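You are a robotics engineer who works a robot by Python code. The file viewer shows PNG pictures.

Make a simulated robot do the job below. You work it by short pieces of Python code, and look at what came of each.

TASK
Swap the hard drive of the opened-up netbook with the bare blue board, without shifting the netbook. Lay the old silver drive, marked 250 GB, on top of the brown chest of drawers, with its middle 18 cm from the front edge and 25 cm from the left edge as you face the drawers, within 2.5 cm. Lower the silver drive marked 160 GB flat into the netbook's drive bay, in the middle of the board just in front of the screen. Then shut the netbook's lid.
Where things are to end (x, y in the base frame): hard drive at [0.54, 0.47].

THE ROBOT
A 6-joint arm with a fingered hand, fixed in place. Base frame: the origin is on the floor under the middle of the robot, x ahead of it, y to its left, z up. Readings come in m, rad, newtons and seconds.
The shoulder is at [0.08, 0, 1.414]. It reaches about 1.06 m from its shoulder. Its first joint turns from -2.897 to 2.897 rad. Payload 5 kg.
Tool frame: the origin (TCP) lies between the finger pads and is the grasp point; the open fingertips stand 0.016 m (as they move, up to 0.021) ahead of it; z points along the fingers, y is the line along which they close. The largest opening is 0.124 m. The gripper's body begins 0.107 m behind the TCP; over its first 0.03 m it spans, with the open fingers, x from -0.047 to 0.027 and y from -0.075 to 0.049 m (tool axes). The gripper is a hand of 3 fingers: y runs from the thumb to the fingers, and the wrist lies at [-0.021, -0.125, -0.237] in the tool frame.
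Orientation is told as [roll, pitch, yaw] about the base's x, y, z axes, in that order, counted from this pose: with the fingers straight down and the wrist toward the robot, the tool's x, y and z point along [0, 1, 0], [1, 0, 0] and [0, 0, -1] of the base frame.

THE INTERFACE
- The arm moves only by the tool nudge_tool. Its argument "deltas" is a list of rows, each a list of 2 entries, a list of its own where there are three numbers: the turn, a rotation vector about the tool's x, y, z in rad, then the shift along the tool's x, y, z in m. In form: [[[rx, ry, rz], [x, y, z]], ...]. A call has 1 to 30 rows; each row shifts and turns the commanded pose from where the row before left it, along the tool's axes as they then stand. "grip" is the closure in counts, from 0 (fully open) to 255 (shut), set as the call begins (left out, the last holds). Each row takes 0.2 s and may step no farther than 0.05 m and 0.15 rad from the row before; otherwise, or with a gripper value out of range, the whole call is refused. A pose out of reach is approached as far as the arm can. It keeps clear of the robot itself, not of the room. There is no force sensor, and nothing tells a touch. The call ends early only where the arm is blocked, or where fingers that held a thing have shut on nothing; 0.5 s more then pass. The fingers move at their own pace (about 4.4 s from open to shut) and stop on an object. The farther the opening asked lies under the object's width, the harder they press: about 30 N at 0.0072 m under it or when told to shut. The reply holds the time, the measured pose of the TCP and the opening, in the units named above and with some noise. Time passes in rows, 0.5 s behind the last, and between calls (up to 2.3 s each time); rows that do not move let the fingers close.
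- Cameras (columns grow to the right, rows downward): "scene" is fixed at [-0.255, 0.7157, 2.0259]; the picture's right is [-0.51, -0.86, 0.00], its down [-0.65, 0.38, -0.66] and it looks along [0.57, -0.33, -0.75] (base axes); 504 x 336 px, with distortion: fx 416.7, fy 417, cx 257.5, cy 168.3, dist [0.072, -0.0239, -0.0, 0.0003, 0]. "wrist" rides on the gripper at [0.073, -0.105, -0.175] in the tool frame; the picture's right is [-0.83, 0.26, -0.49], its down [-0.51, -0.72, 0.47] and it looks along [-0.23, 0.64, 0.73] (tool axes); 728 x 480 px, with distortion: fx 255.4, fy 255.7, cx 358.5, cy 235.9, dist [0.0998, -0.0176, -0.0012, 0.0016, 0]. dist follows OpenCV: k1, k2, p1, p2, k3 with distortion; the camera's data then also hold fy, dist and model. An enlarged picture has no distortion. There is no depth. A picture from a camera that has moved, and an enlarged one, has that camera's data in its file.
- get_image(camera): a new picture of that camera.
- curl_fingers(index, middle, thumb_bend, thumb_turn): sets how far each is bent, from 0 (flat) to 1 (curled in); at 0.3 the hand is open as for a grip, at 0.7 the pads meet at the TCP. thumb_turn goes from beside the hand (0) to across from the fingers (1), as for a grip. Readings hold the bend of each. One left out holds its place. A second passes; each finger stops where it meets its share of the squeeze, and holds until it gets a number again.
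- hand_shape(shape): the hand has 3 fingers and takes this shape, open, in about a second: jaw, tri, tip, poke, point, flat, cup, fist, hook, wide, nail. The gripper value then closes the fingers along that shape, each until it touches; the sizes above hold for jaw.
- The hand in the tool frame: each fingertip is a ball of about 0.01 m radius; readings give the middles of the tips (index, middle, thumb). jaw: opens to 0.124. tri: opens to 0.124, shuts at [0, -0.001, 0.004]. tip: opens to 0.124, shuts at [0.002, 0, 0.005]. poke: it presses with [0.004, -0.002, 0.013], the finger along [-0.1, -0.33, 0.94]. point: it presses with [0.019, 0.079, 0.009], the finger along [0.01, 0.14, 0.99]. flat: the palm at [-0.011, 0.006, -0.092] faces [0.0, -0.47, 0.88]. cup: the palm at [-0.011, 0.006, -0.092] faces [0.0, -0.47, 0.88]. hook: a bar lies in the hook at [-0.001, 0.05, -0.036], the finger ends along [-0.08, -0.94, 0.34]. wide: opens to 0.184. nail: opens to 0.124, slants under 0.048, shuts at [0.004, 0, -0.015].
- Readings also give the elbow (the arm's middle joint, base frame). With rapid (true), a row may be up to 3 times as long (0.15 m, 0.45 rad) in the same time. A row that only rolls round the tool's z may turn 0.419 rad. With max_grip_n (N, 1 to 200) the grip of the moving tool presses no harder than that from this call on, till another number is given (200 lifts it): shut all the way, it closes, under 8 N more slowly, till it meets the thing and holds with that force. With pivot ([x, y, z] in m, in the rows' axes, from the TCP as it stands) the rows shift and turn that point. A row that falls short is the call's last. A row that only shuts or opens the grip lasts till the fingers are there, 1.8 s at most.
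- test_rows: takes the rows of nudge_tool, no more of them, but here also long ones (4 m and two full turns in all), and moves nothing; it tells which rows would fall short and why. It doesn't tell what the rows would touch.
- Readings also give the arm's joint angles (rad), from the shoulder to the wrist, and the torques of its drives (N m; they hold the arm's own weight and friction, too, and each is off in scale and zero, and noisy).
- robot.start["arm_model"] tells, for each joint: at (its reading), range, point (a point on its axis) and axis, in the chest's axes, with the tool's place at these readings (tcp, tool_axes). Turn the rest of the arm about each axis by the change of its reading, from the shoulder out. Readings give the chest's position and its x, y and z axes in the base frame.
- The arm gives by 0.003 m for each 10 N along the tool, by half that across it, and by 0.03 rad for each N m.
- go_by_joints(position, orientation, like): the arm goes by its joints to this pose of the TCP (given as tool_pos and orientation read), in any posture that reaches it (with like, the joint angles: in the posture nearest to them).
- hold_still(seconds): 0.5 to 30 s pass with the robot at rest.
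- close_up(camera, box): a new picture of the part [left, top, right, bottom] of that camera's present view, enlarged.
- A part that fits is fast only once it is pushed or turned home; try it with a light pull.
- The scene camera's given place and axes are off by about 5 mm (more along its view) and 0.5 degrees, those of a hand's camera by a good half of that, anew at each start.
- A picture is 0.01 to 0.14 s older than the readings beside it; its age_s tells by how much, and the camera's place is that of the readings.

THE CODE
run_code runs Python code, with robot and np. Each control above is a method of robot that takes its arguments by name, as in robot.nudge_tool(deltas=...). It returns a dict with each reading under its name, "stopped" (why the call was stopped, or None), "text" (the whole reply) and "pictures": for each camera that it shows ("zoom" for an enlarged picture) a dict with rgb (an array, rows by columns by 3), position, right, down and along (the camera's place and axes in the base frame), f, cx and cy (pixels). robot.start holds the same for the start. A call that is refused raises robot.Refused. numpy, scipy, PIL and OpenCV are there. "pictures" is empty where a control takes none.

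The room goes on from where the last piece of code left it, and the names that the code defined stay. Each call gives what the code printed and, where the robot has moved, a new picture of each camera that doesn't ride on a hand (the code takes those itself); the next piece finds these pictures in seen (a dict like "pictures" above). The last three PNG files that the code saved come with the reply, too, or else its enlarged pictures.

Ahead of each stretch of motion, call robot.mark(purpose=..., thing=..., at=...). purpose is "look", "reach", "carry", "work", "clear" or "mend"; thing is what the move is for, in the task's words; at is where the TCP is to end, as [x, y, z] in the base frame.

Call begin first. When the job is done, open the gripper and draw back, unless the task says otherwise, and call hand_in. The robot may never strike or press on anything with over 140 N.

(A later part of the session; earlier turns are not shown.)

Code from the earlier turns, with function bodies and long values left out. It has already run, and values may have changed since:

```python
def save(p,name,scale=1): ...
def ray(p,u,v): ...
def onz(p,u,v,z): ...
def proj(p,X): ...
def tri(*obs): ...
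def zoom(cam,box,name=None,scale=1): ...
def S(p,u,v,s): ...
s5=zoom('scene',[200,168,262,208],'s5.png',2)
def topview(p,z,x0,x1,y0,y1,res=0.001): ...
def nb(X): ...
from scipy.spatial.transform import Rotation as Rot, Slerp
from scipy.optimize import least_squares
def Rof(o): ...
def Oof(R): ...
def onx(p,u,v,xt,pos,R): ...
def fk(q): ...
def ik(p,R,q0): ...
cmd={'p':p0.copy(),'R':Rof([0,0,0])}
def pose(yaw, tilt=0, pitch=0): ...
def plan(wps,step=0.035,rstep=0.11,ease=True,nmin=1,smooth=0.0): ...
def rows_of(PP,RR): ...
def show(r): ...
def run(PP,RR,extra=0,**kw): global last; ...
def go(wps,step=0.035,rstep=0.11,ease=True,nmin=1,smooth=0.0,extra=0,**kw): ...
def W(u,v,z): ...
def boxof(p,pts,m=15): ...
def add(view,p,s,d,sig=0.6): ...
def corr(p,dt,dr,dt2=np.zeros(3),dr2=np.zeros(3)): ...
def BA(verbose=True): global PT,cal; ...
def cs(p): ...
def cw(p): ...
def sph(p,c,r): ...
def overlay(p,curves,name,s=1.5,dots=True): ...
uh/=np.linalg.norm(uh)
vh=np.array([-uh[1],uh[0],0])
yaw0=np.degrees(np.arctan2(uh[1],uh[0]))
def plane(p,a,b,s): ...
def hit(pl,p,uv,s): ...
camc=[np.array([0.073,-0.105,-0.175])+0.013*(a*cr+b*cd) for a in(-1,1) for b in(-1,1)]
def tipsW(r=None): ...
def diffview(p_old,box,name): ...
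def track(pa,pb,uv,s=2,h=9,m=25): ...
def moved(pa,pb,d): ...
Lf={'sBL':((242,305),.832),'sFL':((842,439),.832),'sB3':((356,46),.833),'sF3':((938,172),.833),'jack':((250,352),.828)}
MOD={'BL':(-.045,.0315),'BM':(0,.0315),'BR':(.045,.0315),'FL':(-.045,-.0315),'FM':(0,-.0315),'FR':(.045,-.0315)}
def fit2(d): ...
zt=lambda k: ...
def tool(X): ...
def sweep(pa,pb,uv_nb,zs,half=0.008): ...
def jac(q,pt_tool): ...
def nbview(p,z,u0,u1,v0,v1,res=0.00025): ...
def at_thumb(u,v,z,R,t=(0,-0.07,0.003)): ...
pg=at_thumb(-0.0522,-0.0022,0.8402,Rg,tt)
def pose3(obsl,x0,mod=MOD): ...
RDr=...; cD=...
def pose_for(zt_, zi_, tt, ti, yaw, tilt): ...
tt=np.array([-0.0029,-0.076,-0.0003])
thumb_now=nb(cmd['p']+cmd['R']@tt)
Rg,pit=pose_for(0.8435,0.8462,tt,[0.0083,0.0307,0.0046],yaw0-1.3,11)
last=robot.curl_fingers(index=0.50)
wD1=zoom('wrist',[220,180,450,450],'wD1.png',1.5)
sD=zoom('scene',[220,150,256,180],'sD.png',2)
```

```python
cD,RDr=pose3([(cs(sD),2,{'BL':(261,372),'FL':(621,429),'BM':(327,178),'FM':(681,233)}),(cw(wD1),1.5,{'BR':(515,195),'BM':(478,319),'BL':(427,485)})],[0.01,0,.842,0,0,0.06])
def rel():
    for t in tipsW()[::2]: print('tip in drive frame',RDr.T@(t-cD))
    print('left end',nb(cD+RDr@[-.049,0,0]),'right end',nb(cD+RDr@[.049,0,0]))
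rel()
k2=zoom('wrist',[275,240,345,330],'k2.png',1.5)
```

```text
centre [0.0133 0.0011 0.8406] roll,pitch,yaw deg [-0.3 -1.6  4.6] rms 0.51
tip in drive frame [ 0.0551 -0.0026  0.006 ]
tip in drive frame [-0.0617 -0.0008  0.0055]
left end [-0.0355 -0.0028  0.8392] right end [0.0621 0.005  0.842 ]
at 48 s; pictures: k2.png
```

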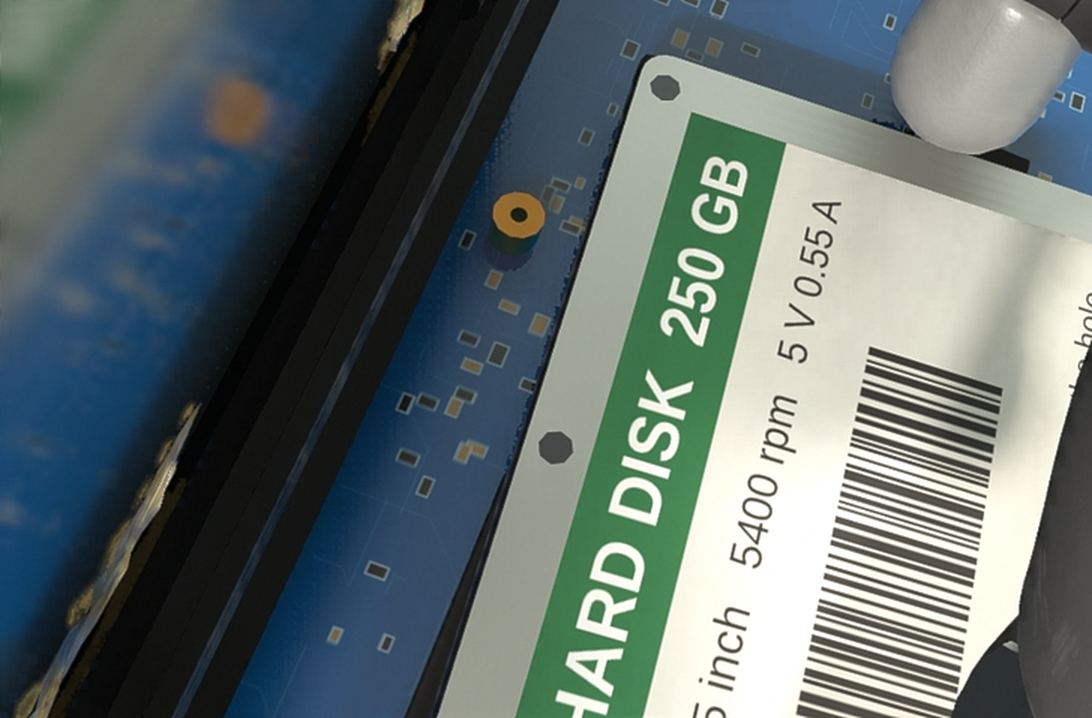

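```python
thumb_now=nb(cmd['p']+cmd['R']@tt)
Rg,pit=pose_for(0.8430,0.8422,tt,[0.0076,0.0403,0.0042],yaw0-1.0,11);print(pit)
go([(at_thumb(thumb_now[0],thumb_now[1],0.8430,Rg,tt),Rg)],step=0.004,rstep=0.015,ease=False)
print([nb(t) for t in tipsW()])
wD1=zoom('wrist',[220,180,450,450],'wD1.png',1.5)
sD=zoom('scene',[220,150,256,180],'sD.png',2)
moved(s5,zoom('scene',[200,168,262,208]),Lf)
```

```text
0.809746870062758
t 49.5 pos [0.7115, 0.2278, 0.8458] err [ 0.0011 -0.0008  0.0015] roterr [ 0.002  -0.0001  0.0047] open 0.1021 stopped None
  tips [[0.0089, 0.0405, 0.0041], [-0.0126, -0.004, -0.0566], [-0.0029, -0.076, -0.0003]] bend [0.51, 0.93, 0.34, 0.99] 
  q [-0.511, 0.405, 0.0, 1.34, -0.607, -1.431, 1.408] tau [0.12, 13.5, -1.96, 12.21, -0.74, 0.38, -0.07]
[array([0.0678, 0.0057, 0.8439]), array([ 0.0219, -0.0259,  0.8989]), array([-0.0489, -0.0039,  0.8447])]
sBL shift mm (u,v) [2.9 1.8] match 0.96
sFL shift mm (u,v) [1.6 1.9] match 0.97
sB3 shift mm (u,v) [3.  1.2] match 0.97
sF3 shift mm (u,v) [1.6 1.2] match 0.98
jack shift mm (u,v) [2.9 2.2] match 0.9
at 49 s; pictures: scene, wD1.png, sD.png
```

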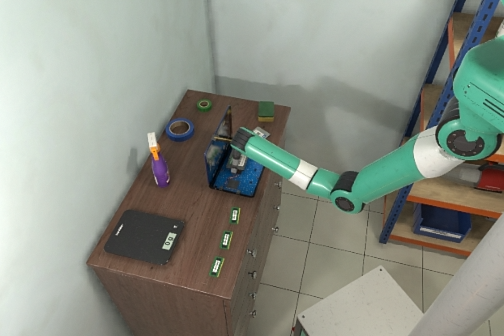

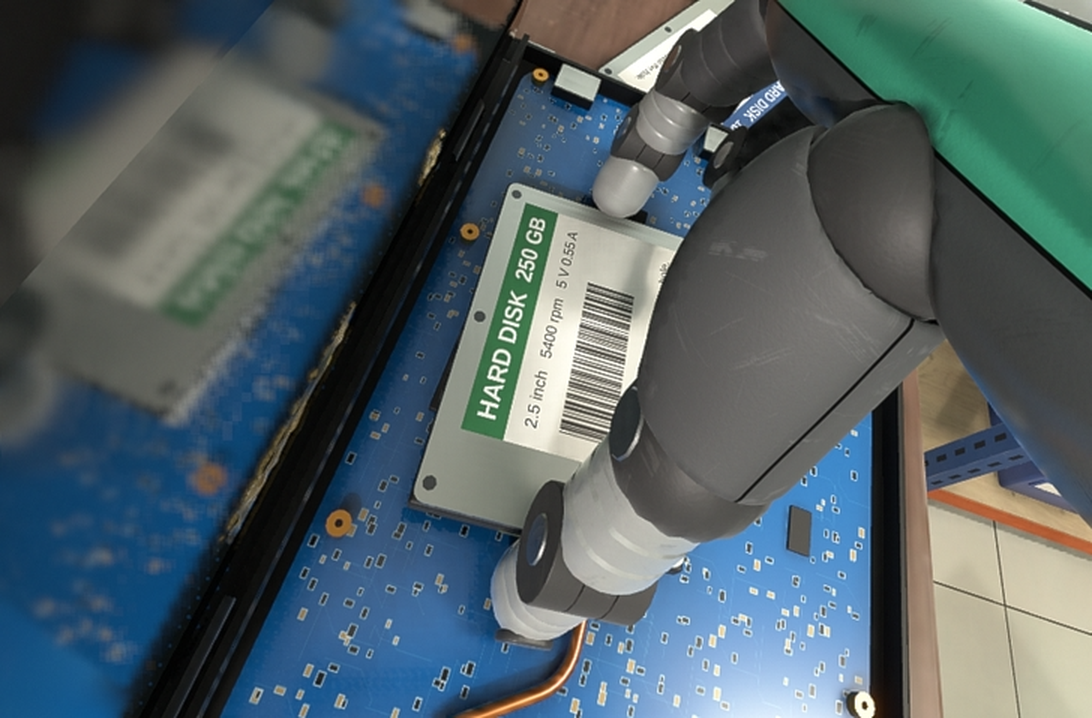

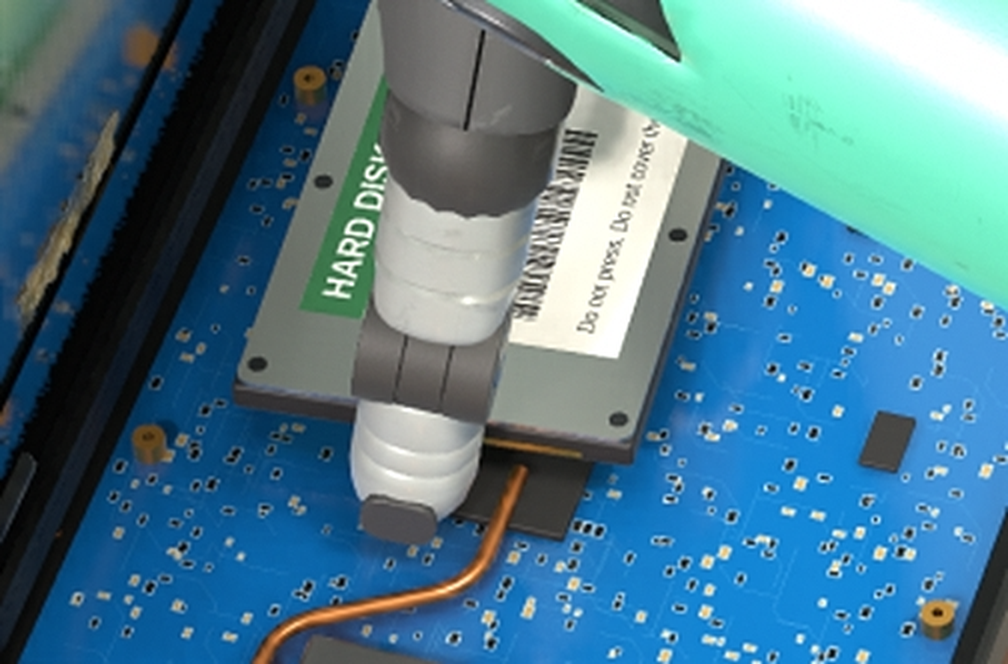

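```python
cD,RDr=pose3([(cs(sD),2,{'BL':(257,364),'FL':(619,419),'BM':(323,182),'FM':(678,235)}),(cw(wD1),1.5,{'BR':(516,194),'BM':(480,317),'BL':(429,483)})],[0.01,0,.842,0,0,0.06]);rel()
```

```text
centre [0.0123 0.0016 0.8405] roll,pitch,yaw deg [-0.4  2.7  5. ] rms 0.35
tip in drive frame [ 0.0555 -0.0008  0.006 ]
tip in drive frame [-0.0616 -0.0001  0.0013]
left end [-0.0365 -0.0027  0.8428] right end [0.061  0.0059 0.8382]
at 49 s; pictures: none, as the robot has not moved
```

```python
last=robot.curl_fingers(index=0.62);show(last);print([nb(t) for t in tipsW()])
wD1=zoom('wrist',[220,180,450,450],'wD1.png',1.5)
sD=zoom('scene',[220,150,256,180],'sD.png',2)
moved(s5,zoom('scene',[200,168,262,208]),Lf)
```

```text
t 50.6 pos [0.7113, 0.2278, 0.8477] err [ 0.0009 -0.0008  0.0034] roterr [-0.0121  0.0039  0.0039] open 0.0991 stopped None
  tips [[0.0096, 0.0339, 0.0084], [-0.0126, -0.004, -0.0566], [-0.003, -0.0785, -0.0016]] bend [0.52, 0.93, 0.34, 0.99] 
  q [-0.515, 0.405, 0.0, 1.344, -0.62, -1.428, 1.414] tau [-0.35, 12.3, -1.84, 9.09, 0.36, -0.05, -0.22]
[array([0.0613, 0.0071, 0.8422]), array([ 0.021 , -0.0262,  0.9006]), array([-0.0516, -0.0042,  0.8467])]
sBL shift mm (u,v) [2.7 1.9] match 0.97
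sFL shift mm (u,v) [1.6 2. ] match 0.97
sB3 shift mm (u,v) [2.8 1.3] match 0.96
sF3 shift mm (u,v) [1.6 1.2] match 0.98
jack shift mm (u,v) [2.8 2.1] match 0.91
at 51 s; pictures: scene, wD1.png, sD.png
```

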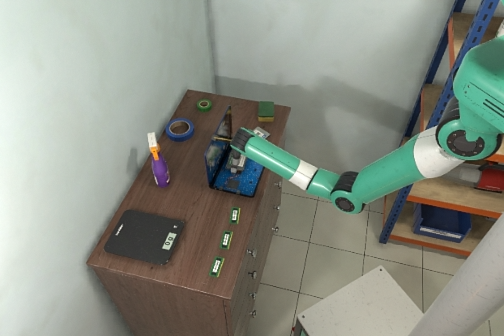

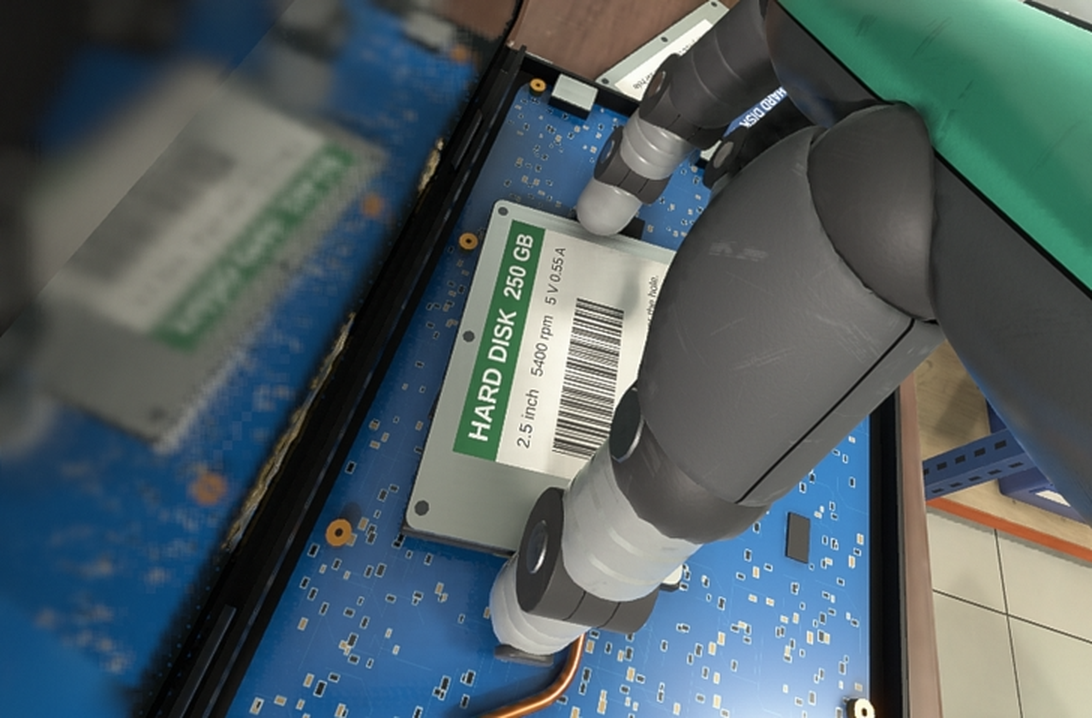

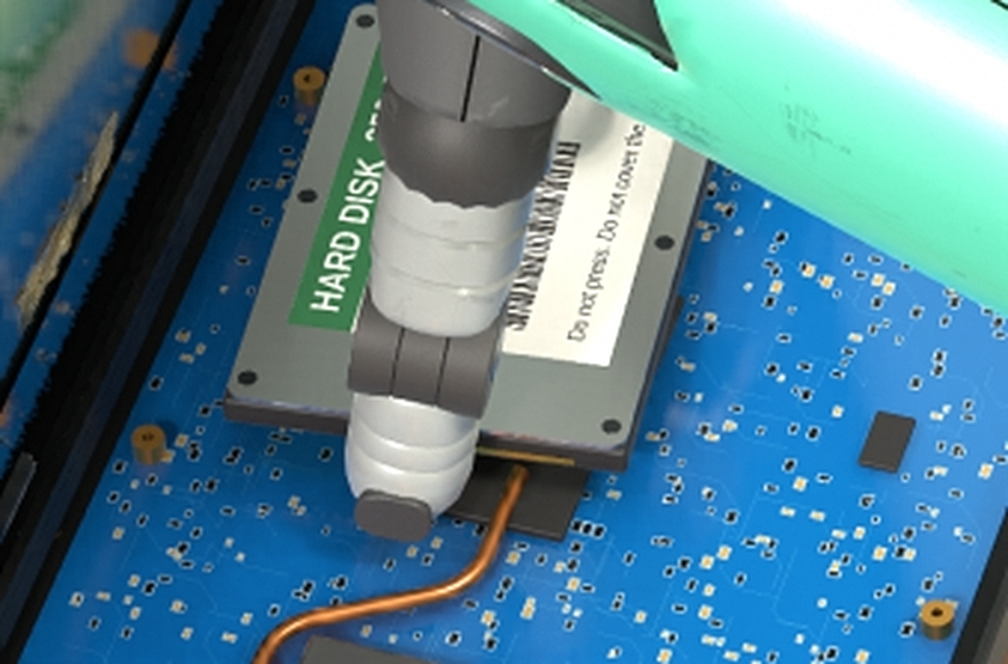

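```python
cD,RDr=pose3([(cs(sD),2,{'BL':(247,378),'FL':(612,426),'BM':(307,196),'FM':(665,243),'BR':(365,21)}),(cw(wD1),1.5,{'BR':(503,210),'BM':(469,336),'BL':(422,508)})],[0.01,0,.842,0,0,0.06]);rel()
print('sB3',nb(tri(S(cw(wD1),339,532,1.5),S(cs(sD),148,437,2))[0]),'sB2',nb(tri(S(cw(wD1),468,241,1.5),S(cs(sD),309,79,2))[0]))
k1=zoom('wrist',[335,215,415,275]);k2=zoom('wrist',[280,320,400,430]);tH=tipsW()
edge=lambda x,z:[cD+RDr@[x,y,z] for y in np.linspace(-.035,.035,30)]
overlay(cw(k1),[sph(cw(k1),tH[0],0.009),edge(.049,0)],'k1.png');overlay(cw(k2),[sph(cw(k2),tH[2],0.0108),edge(-.049,0),edge(-.049,-.007)],'k2.png')
k3=zoom('scene',[232,146,258,172],'k3.png',2)
```

```text
centre [0.0085 0.003  0.8411] roll,pitch,yaw deg [-0.5  3.5  6.5] rms 0.48
tip in drive frame [ 0.0528 -0.0019  0.0043]
tip in drive frame [-0.0607 -0.0004  0.0019]
left end [-0.0401 -0.0025  0.8441] right end [0.0571 0.0085 0.8381]
sB3 [-0.0482  0.0451  0.8323] sB2 [0.0373 0.0458 0.8334]
at 51 s; pictures: k1.png, k2.png, k3.png
```

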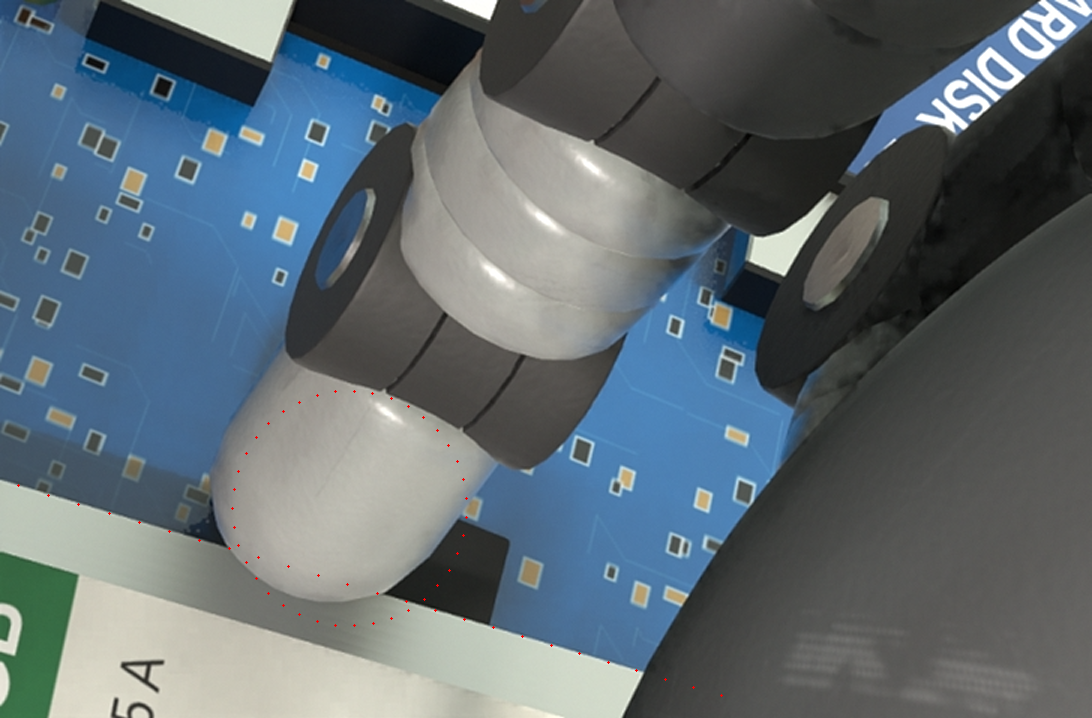

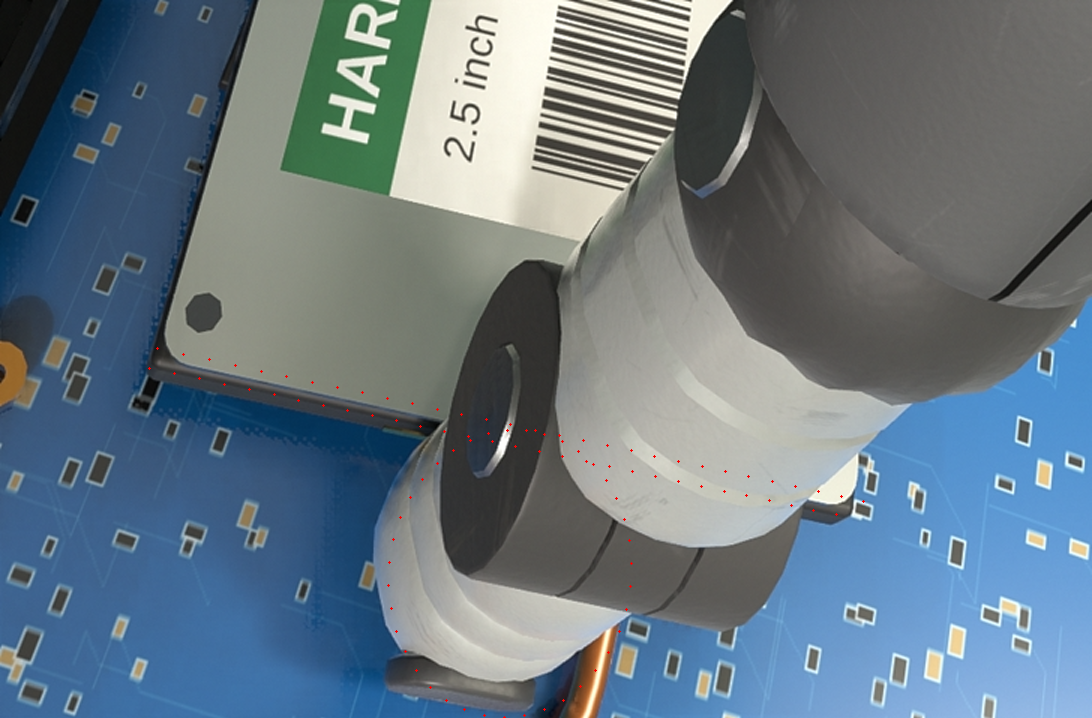

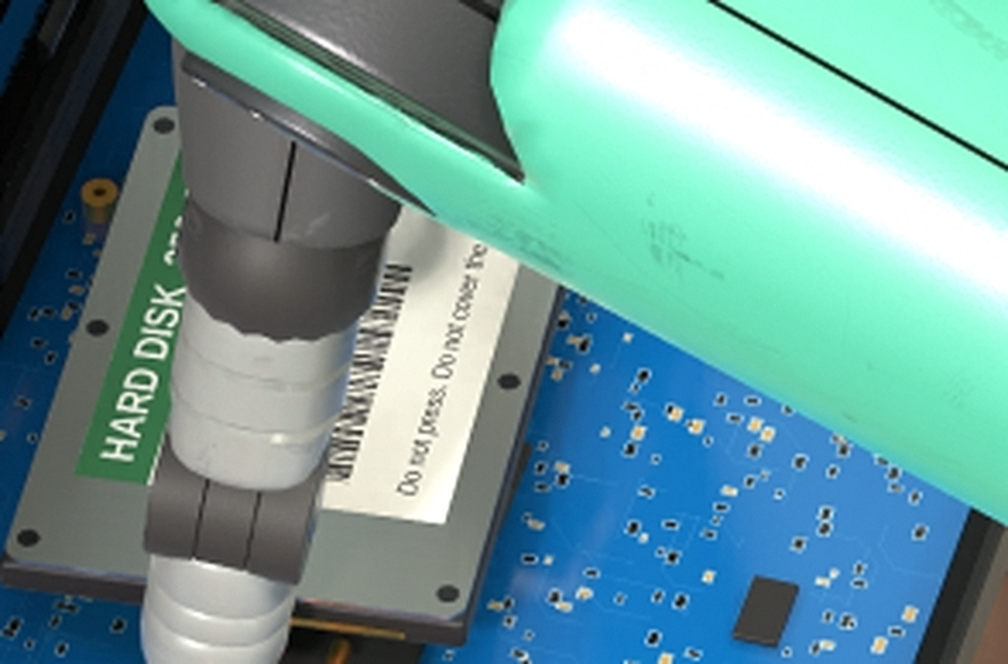

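```python
last=robot.curl_fingers(index=0.47,thumb_bend=0.27);show(last);print([nb(t) for t in tipsW()])
tt=np.array(last['fingertips'][2]);ti=np.array(last['fingertips'][0])
Rg,pit=pose_for(0.8445,0.8445,tt,ti,yaw0-0.3,11);print(pit)
thumb_now=nb(cmd['p']+cmd['R']@tt);print(thumb_now)
p1=at_thumb(thumb_now[0],thumb_now[1],0.8445,Rg,tt)
p2=W(0.0605,0.0055,0.8445)-Rg@ti
print(nb(p1+Rg@ti),nb(p2+Rg@tt),[nb(p2+Rg@c_) for c_ in camc[:2]])
go([(p1,Rg),(p2,Rg)],step=0.004,rstep=0.02,ease=False,max_grip_n=12)
print([nb(t) for t in tipsW()])
wD1=zoom('wrist',[220,180,450,450],'wD1.png',1.5)
sD=zoom('scene',[220,150,256,180],'sD.png',2)
moved(s5,zoom('scene',[200,168,262,208]),Lf)
```

```text
t 51.6 pos [0.7116, 0.2287, 0.8462] err [0.0012 0.0001 0.0019] roterr [-0.0086  0.0019  0.0016] open 0.1266 stopped None
  tips [[0.0106, 0.0525, 0.0059], [-0.0126, -0.004, -0.0566], [-0.004, -0.0871, -0.0038]] bend [0.41, 0.93, 0.15, 0.98] 
  q [-0.515, 0.405, 0.0, 1.339, -0.616, -1.426, 1.412] tau [0.3, 14.58, -1.78, 10.94, -0.34, 0.12, -0.14]
[array([0.0793, 0.0081, 0.8436]), array([ 0.0208, -0.0253,  0.8992]), array([-0.0607, -0.0048,  0.8472])]
2.8127113233930086
[-0.0615 -0.006   0.8461]
[0.0785 0.0081 0.8445] [-0.0795 -0.0086  0.8445] [array([-0.0995,  0.0517,  1.0295]), array([-0.1176,  0.0413,  1.0141])]
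t 53.4 pos [0.698, 0.2396, 0.845] err [ 0.0015 -0.0007 -0.0007] roterr [ 0.0012 -0.0012 -0.    ] open 0.1178 stopped None
  tips [[0.0086, 0.0496, 0.0063], [-0.0126, -0.004, -0.0566], [-0.0022, -0.0812, -0.0018]] bend [0.44, 0.93, 0.03, 0.98] 
  q [-0.553, 0.384, 0.0, 1.361, -0.649, -1.44, 1.433] tau [0.44, 14.78, -1.89, 13.29, -1.7, 0.45, -0.08]
[array([0.0591, 0.0043, 0.8428]), array([ 0.0024, -0.0277,  0.8979]), array([-0.0719, -0.006 ,  0.8425])]
sBL shift mm (u,v) [2.7 1.9] match 0.97
sFL shift mm (u,v) [1.5 1.8] match 0.97
sB3 shift mm (u,v) [2.8 1.1] match 0.97
sF3 shift mm (u,v) [1.5 1.2] match 0.99
jack shift mm (u,v) [2.8 2.1] match 0.88
at 53 s; pictures: scene, wD1.png, sD.png
```

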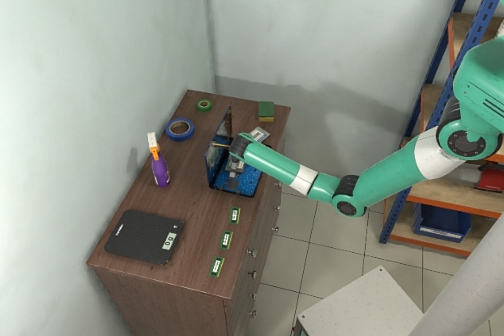

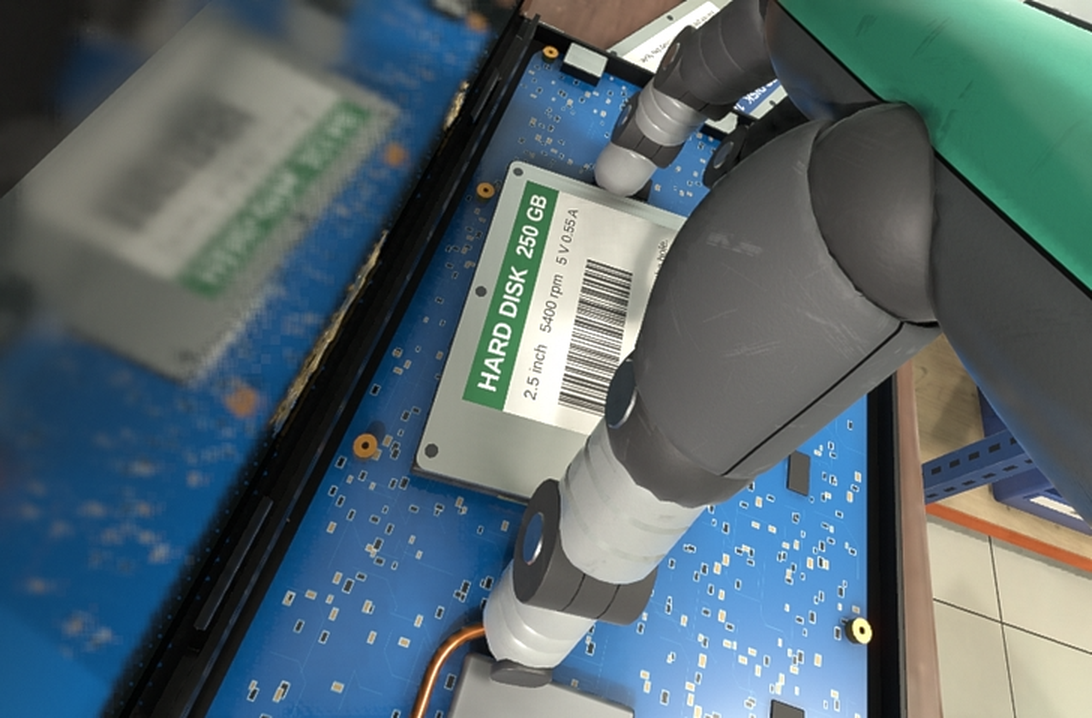

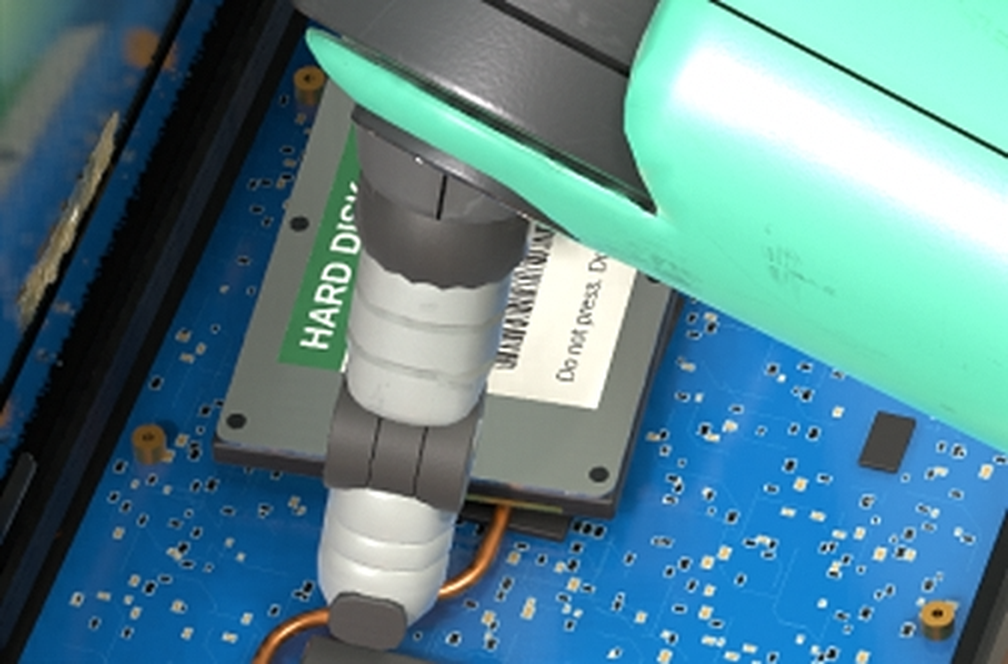

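```python
c,th,e=fit2({k:onz(*S(cs(sD),*uv,2),zt(k)+.001) for k,uv in {'BL':(236,421),'FL':(599,474),'BM':(299,224)}.items()});print(c,th,e)
tt=np.array([-0.0015,-0.0785,0.0003]);ti=np.array([0.0085,0.04,0.005])
Rg,pit=pose_for(0.8430,0.8438,tt,ti,yaw0+th-5.0,11);print(pit)
ax=np.array([np.cos(np.radians(th)),np.sin(np.radians(th))])
tp=c-0.0615*ax
go([(at_thumb(tp[0],tp[1],0.8430,Rg,tt),Rg)],step=0.004,rstep=0.02,ease=False,extra=2)
print([nb(t) for t in tipsW()],[nb(cmd['p']+Rg@np.array(t)) for t in last['fingertips'][::2]])
```

```text
[0.0009 0.002 ] 5.840841181199446 0.0002199953297113491
1.7259218970852235
t 54.5 pos [0.7068, 0.234, 0.8447] err [ 0.0009 -0.0008 -0.0012] roterr [-0.0001 -0.0072  0.0033] open 0.1194 stopped None
  tips [[0.0086, 0.0496, 0.0063], [-0.0126, -0.004, -0.0566], [-0.0009, -0.0848, -0.0018]] bend [0.44, 0.93, 0.23, 0.98] 
  q [-0.527, 0.4, 0.0, 1.347, -0.62, -1.424, 1.393] tau [0.36, 15.04, -1.18, 14.17, -1.82, 0.57, -0.01]
[array([0.069 , 0.0078, 0.8415]), array([ 0.0139, -0.0249,  0.8979]), array([-0.0654, -0.0038,  0.8438])] [array([0.0678, 0.008 , 0.8428]), array([-0.0666, -0.0041,  0.845 ])]
at 55 s; pictures: scene
```

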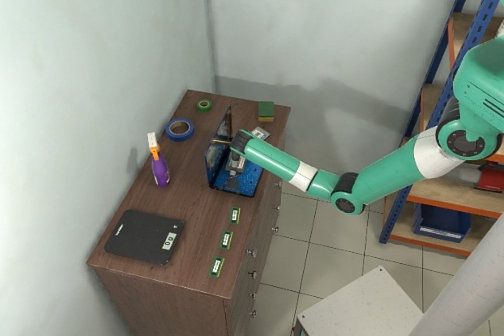

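```python
def st_():
    print([nb(t) for t in tipsW()[::2]],'cmd-based',[nb(cmd['p']+cmd['R']@np.array(t)) for t in last['fingertips'][::2]],'D',np.linalg.norm(np.array(last['fingertips'][0])-last['fingertips'][2]).round(4))
last=robot.curl_fingers(index=0.56,thumb_bend=0.32);show(last);st_()
last=robot.hold_still(seconds=0.8);show(last);st_()
wD1=zoom('wrist',[220,180,450,450],'wD1.png',1.5)
sD=zoom('scene',[220,150,256,180],'sD.png',2)
moved(s5,zoom('scene',[200,168,262,208]),Lf)
```

```text
t 55.8 pos [0.7068, 0.2341, 0.8449] err [ 0.0009 -0.0007 -0.001 ] roterr [ 0.0025 -0.0082  0.0059] open 0.1017 stopped None
  tips [[0.0093, 0.0368, 0.0049], [-0.0126, -0.004, -0.0566], [-0.0055, -0.0792, -0.0015]] bend [0.53, 0.93, 0.34, 0.99] 
  q [-0.527, 0.4, 0.0, 1.347, -0.618, -1.426, 1.393] tau [0.28, 13.93, -2.3, 12.99, -1.73, 0.48, -0.14]
[array([0.0561, 0.0082, 0.8427]), array([-0.0599, -0.008 ,  0.8433])] cmd-based [array([0.055 , 0.0083, 0.844 ]), array([-0.061 , -0.0085,  0.844 ])] D 0.1171
t 56.6 pos [0.7066, 0.2342, 0.8448] err [ 0.0007 -0.0006 -0.0011] roterr [-0.0006 -0.0063  0.0063] open 0.1017 stopped None
  tips [[0.0087, 0.0358, 0.0049], [-0.0126, -0.004, -0.0566], [-0.0062, -0.0801, -0.0016]] bend [0.53, 0.93, 0.34, 1.0] 
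  q [-0.527, 0.4, 0.0, 1.347, -0.62, -1.426, 1.393] tau [1.29, 15.06, -2.13, 13.56, -1.82, 0.4, -0.13]
[array([0.0549, 0.0075, 0.8426]), array([-0.061 , -0.0087,  0.8429])] cmd-based [array([0.054 , 0.0077, 0.8438]), array([-0.0618, -0.0092,  0.8439])] D 0.117
sBL shift mm (u,v) [2.9 1.8] match 0.96
sFL shift mm (u,v) [1.5 1.8] match 0.97
sB3 shift mm (u,v) [3.  1.2] match 0.97
sF3 shift mm (u,v) [1.5 1.2] match 0.99
jack shift mm (u,v) [2.9 2.2] match 0.9
at 57 s; pictures: scene, wD1.png, sD.png
```

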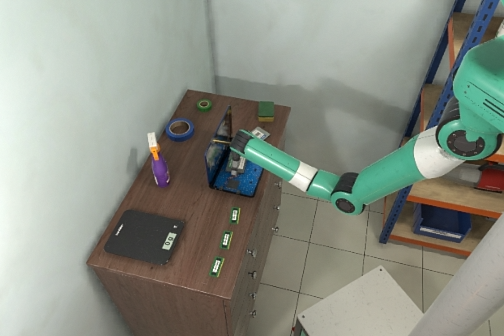

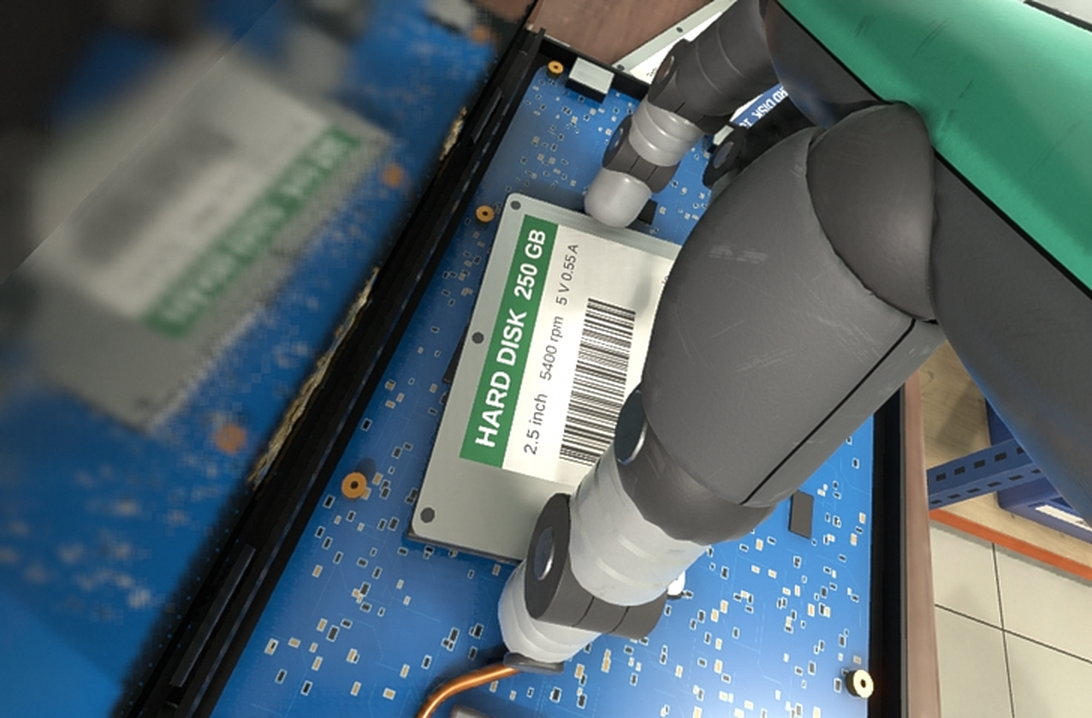

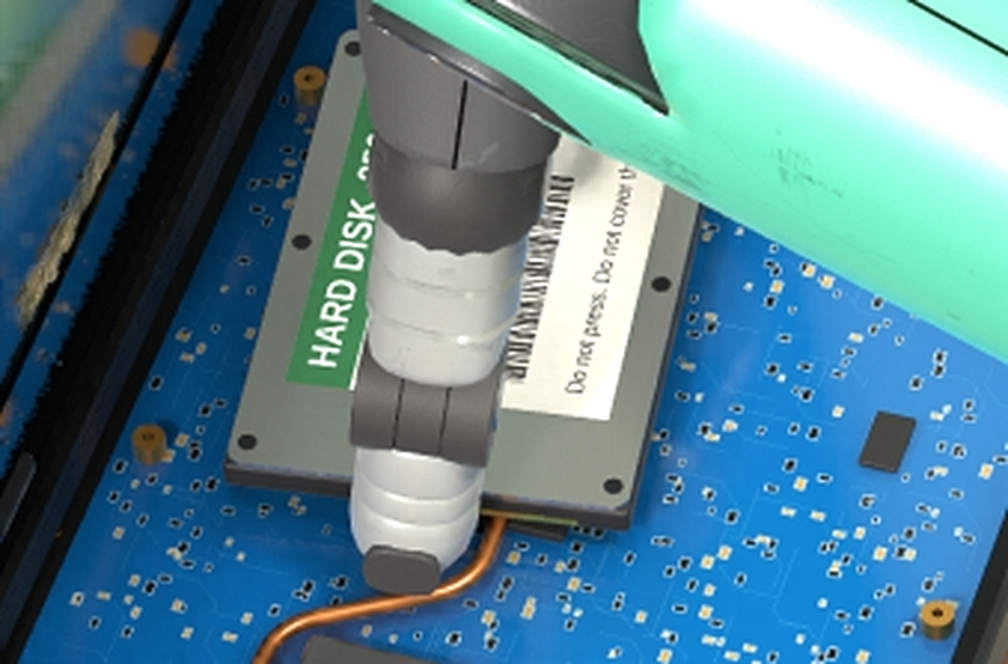

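```python
cD,RDr=pose3([(cs(sD),2,{'BL':(247,442),'FL':(613,486),'BM':(301,242),'FM':(661,284),'BR':(352,49)}),(cw(wD1),1.5,{'BR':(515,204),'BM':(477,338),'BL':(427,515)})],[0.0,0,.842,0,0,0.06]);rel()
wG0=wD1;pL=cmd['p'].copy()
robot.mark(purpose='carry',thing='old silver drive marked 250 GB',at=[0.556,0.455,0.836])
PP=np.array([pL+[0,0,dz] for dz in (0,-0.0018,-0.0018,0.002,0.006)]);run(PP,np.array([Rg]*len(PP)));st_()
wD1=zoom('wrist',[220,180,450,450],'wD1.png',1.5)
sD=zoom('scene',[220,150,256,180],'sD.png',2)
```

```text
centre [-0.0016  0.0003  0.8415] roll,pitch,yaw deg [-0.3 -1.5  7.6] rms 0.49
tip in drive frame [ 0.057  -0.0003 -0.0004]
tip in drive frame [-0.06   -0.0011  0.0029]
left end [-0.0502 -0.0062  0.8403] right end [0.047  0.0067 0.8428]
t 57.8 pos [0.7058, 0.234, 0.8506] err [-0.0001 -0.0008 -0.0013] roterr [-0.0002 -0.0062  0.0043] open 0.0975 stopped None
  tips [[0.0086, 0.0333, 0.0044], [-0.0126, -0.004, -0.0566], [-0.0061, -0.0777, -0.0011]] bend [0.55, 0.93, 0.34, 1.0] 
  q [-0.527, 0.4, 0.0, 1.363, -0.618, -1.438, 1.384] tau [0.89, 15.18, -1.84, 13.19, -1.63, 0.48, -0.13]
[array([0.052 , 0.0066, 0.8488]), array([-0.059 , -0.0094,  0.8483])] cmd-based [array([0.0514, 0.0075, 0.8502]), array([-0.0594, -0.009 ,  0.8495])] D 0.1121
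at 58 s; pictures: scene, wD1.png, sD.png
```

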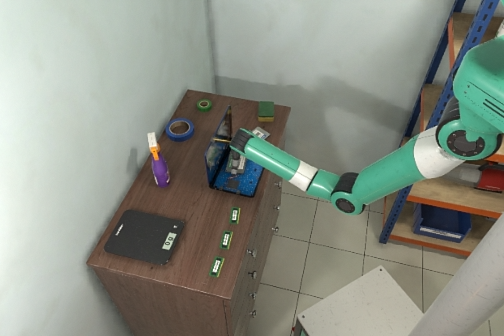

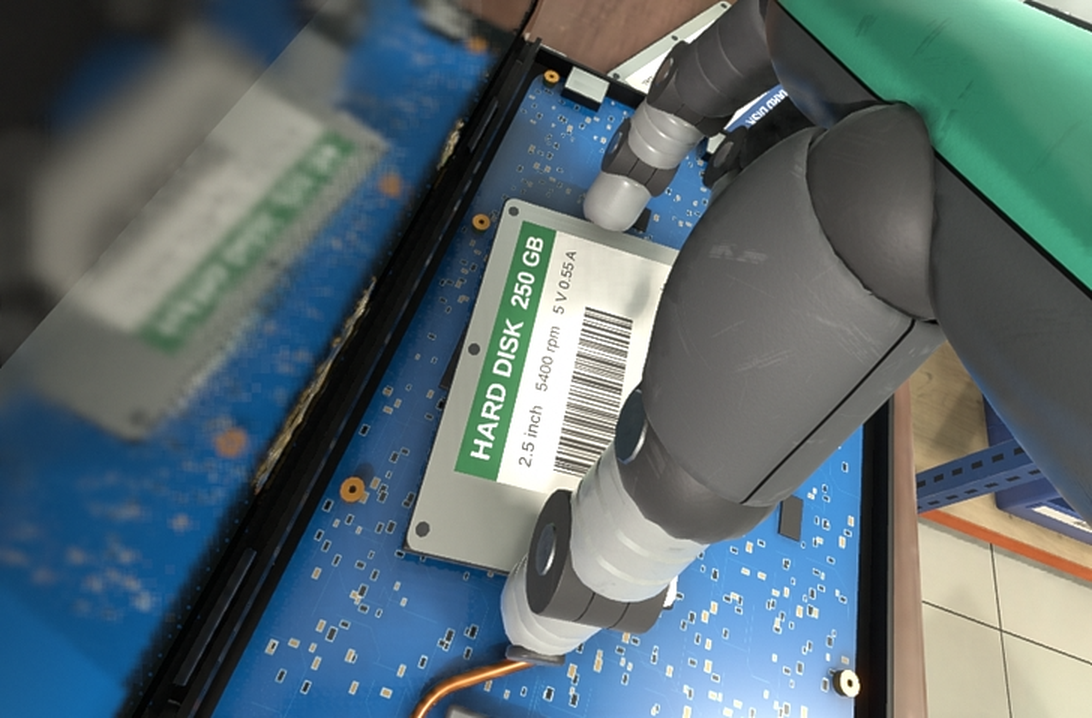

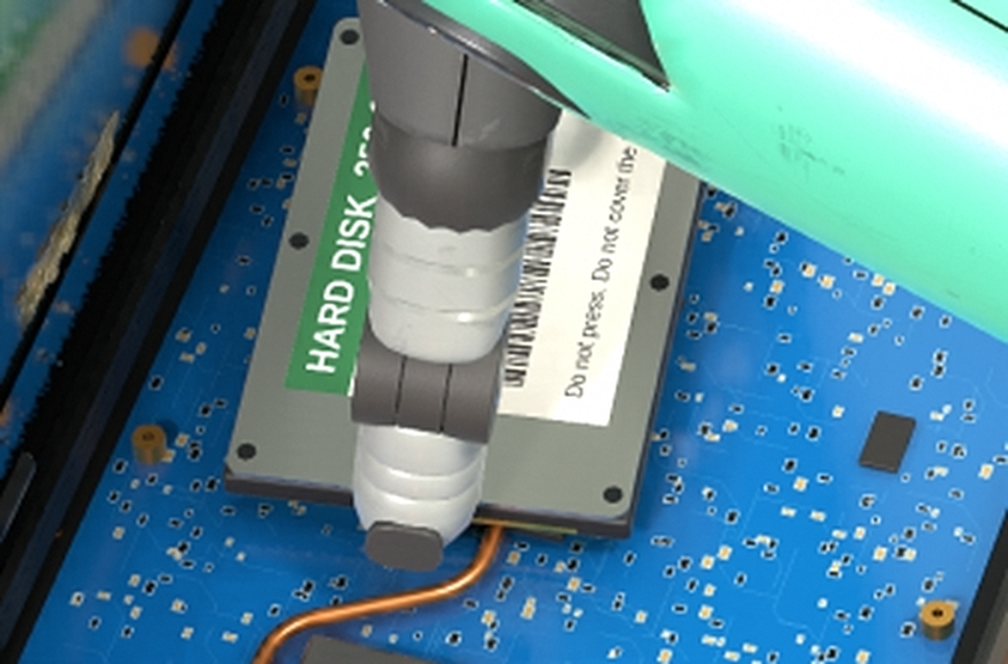

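```python
cD,RDr=pose3([(cs(sD),2,{'BL':(246,452),'FL':(612,495),'BM':(299,241),'FM':(659,282),'BR':(349,37)}),(cw(wD1),1.5,{'BR':(513,210),'BM':(474,349),'BL':(422,529)})],[0.0,0,.842,0,0,0.06]);rel()
k1=zoom('wrist',[335,215,415,275],'k1.png',1.5);k2=zoom('wrist',[280,320,400,430],'k2.png',1.5)
k3=zoom('scene',[226,158,246,178],'k3.png',2)
print(robot.start['text'])
```

```text
centre [-0.0025  0.0002  0.8431] roll,pitch,yaw deg [-0.4 -5.6  7.6] rms 0.94
tip in drive frame [ 0.0552 -0.0008  0.0003]
tip in drive frame [-0.0564 -0.0021  0.0108]
left end [-0.0508 -0.0062  0.8383] right end [0.0458 0.0066 0.8479]
time_s: 0.0
tool_pos: [0.7328, -0.1334, 1.2097]
orientation: [-0.001, 0.0, -0.001]
opening: 0.1236
shape: jaw
bend: [0.3, 0.3, 0.3, 0.97]
fingertips: [[0.0088, 0.0701, 0.0035], [-0.0157, 0.0714, 0.0047], [0.0, -0.072, 0.0023]]
joint angles: [0.286, 0.801, 0.0, 1.796, 0.185, -1.967, -0.159]
joint torques: [0.95, 19.95, -1.92, 9.9, 0.31, 0.96, -0.05]
elbow: [0.3949, -0.0915, 1.1559]
chest position: [-0.0013, -0.0002, 1.4133]
chest axes: [[1.0, 0.0, 0.0], [0.0, 1.0, 0.0], [0.0, 0.0, 1.0]]
at 58 s; pictures: k1.png, k2.png, k3.png
```

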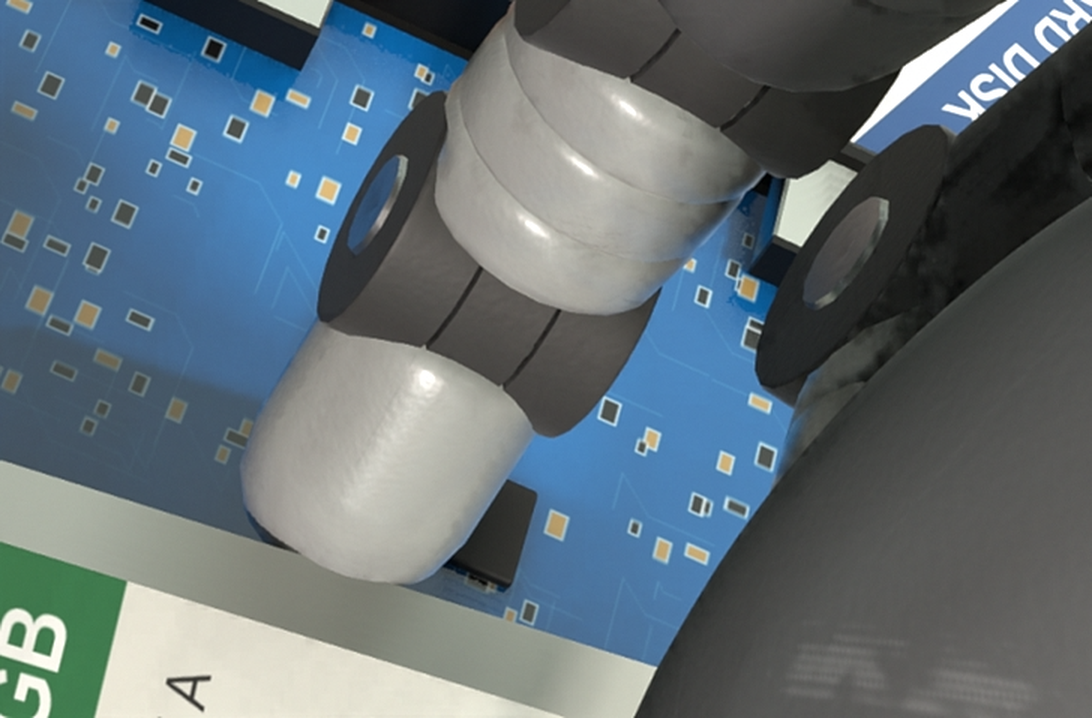

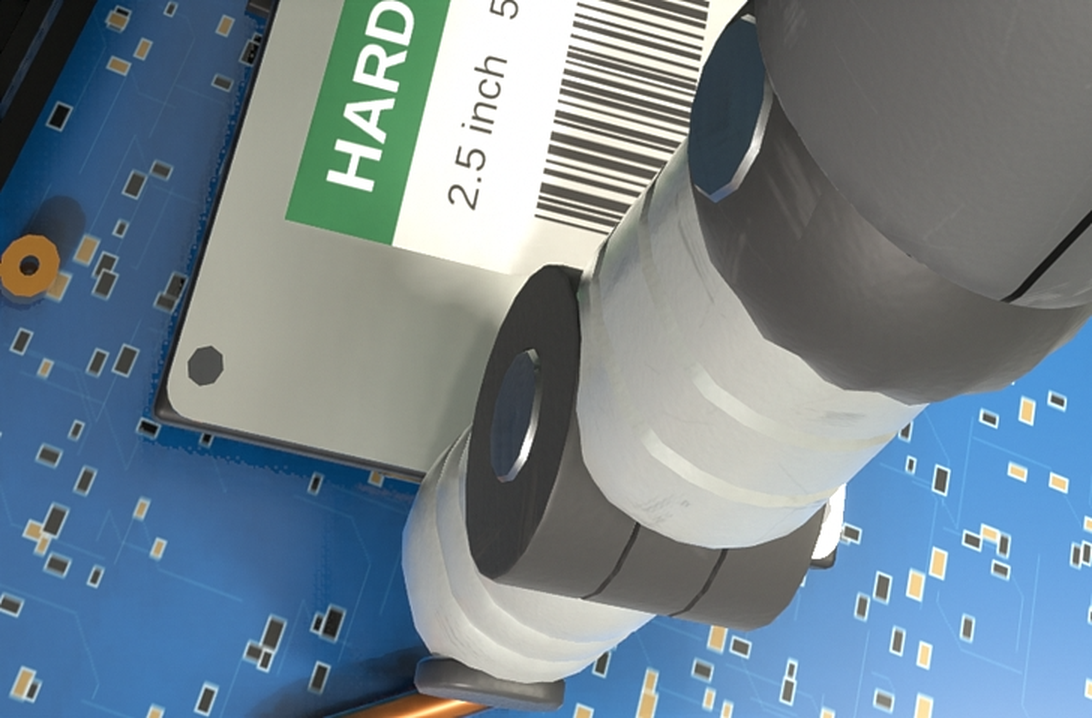

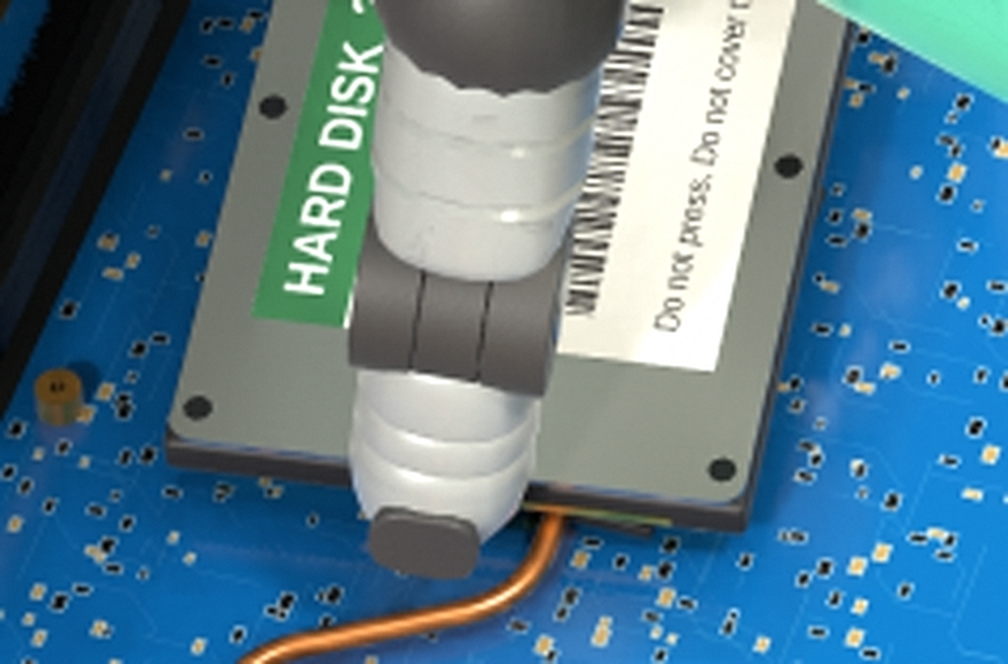

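```python
robot.mark(purpose='mend',thing='old silver drive marked 250 GB',at=[0.706,0.234,0.852])
tt=np.array(last['fingertips'][2]);ti=np.array(last['fingertips'][0]);yawg=yaw0+th-5.0
tn=nb(cmd['p']+cmd['R']@tt)
Rg,pit=pose_for(0.8440,0.8562,tt,ti,yawg,12.5);print(pit)
p1=at_thumb(tn[0]-0.001,tn[1],0.8440,Rg,tt);print([nb(p1+Rg@c_) for c_ in camc[:2]])
go([(p1,Rg)],step=0.004,rstep=0.035,ease=False);st_()
wD1=zoom('wrist',[220,180,450,450],'wD1.png',1.5)
sD=zoom('scene',[220,146,256,180],'sD.png',2)
moved(s5,zoom('scene',[200,168,262,208]),Lf)
```

```text
7.604409715812374
[array([-0.1054,  0.0479,  1.0302]), array([-0.1222,  0.0379,  1.0131])]
t 59.3 pos [0.7042, 0.2342, 0.8582] err [ 0.0006 -0.0005  0.0039] roterr [0.0124 0.0011 0.0019] open 0.0912 stopped None
  tips [[0.0094, 0.027, 0.0038], [-0.0126, -0.004, -0.0566], [-0.0061, -0.0777, -0.0011]] bend [0.6, 0.93, 0.34, 1.0] 
  q [-0.562, 0.368, 0.0, 1.388, -0.714, -1.412, 1.447] tau [1.16, 12.09, -1.99, 9.69, -1.12, 0.25, -0.24]
[array([0.0446, 0.0058, 0.8597]), array([-0.0598, -0.009 ,  0.8489])] cmd-based [array([0.0438, 0.0057, 0.8561]), array([-0.0604, -0.009 ,  0.844 ])] D 0.106
sBL shift mm (u,v) [2.9 1.8] match 0.97
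sFL shift mm (u,v) [0.8 1.5] match 0.98
sB3 shift mm (u,v) [3.  1.2] match 0.97
sF3 shift mm (u,v) [1.  0.9] match 0.98
jack shift mm (u,v) [2.9 2.2] match 0.76
at 59 s; pictures: scene, wD1.png, sD.png
```

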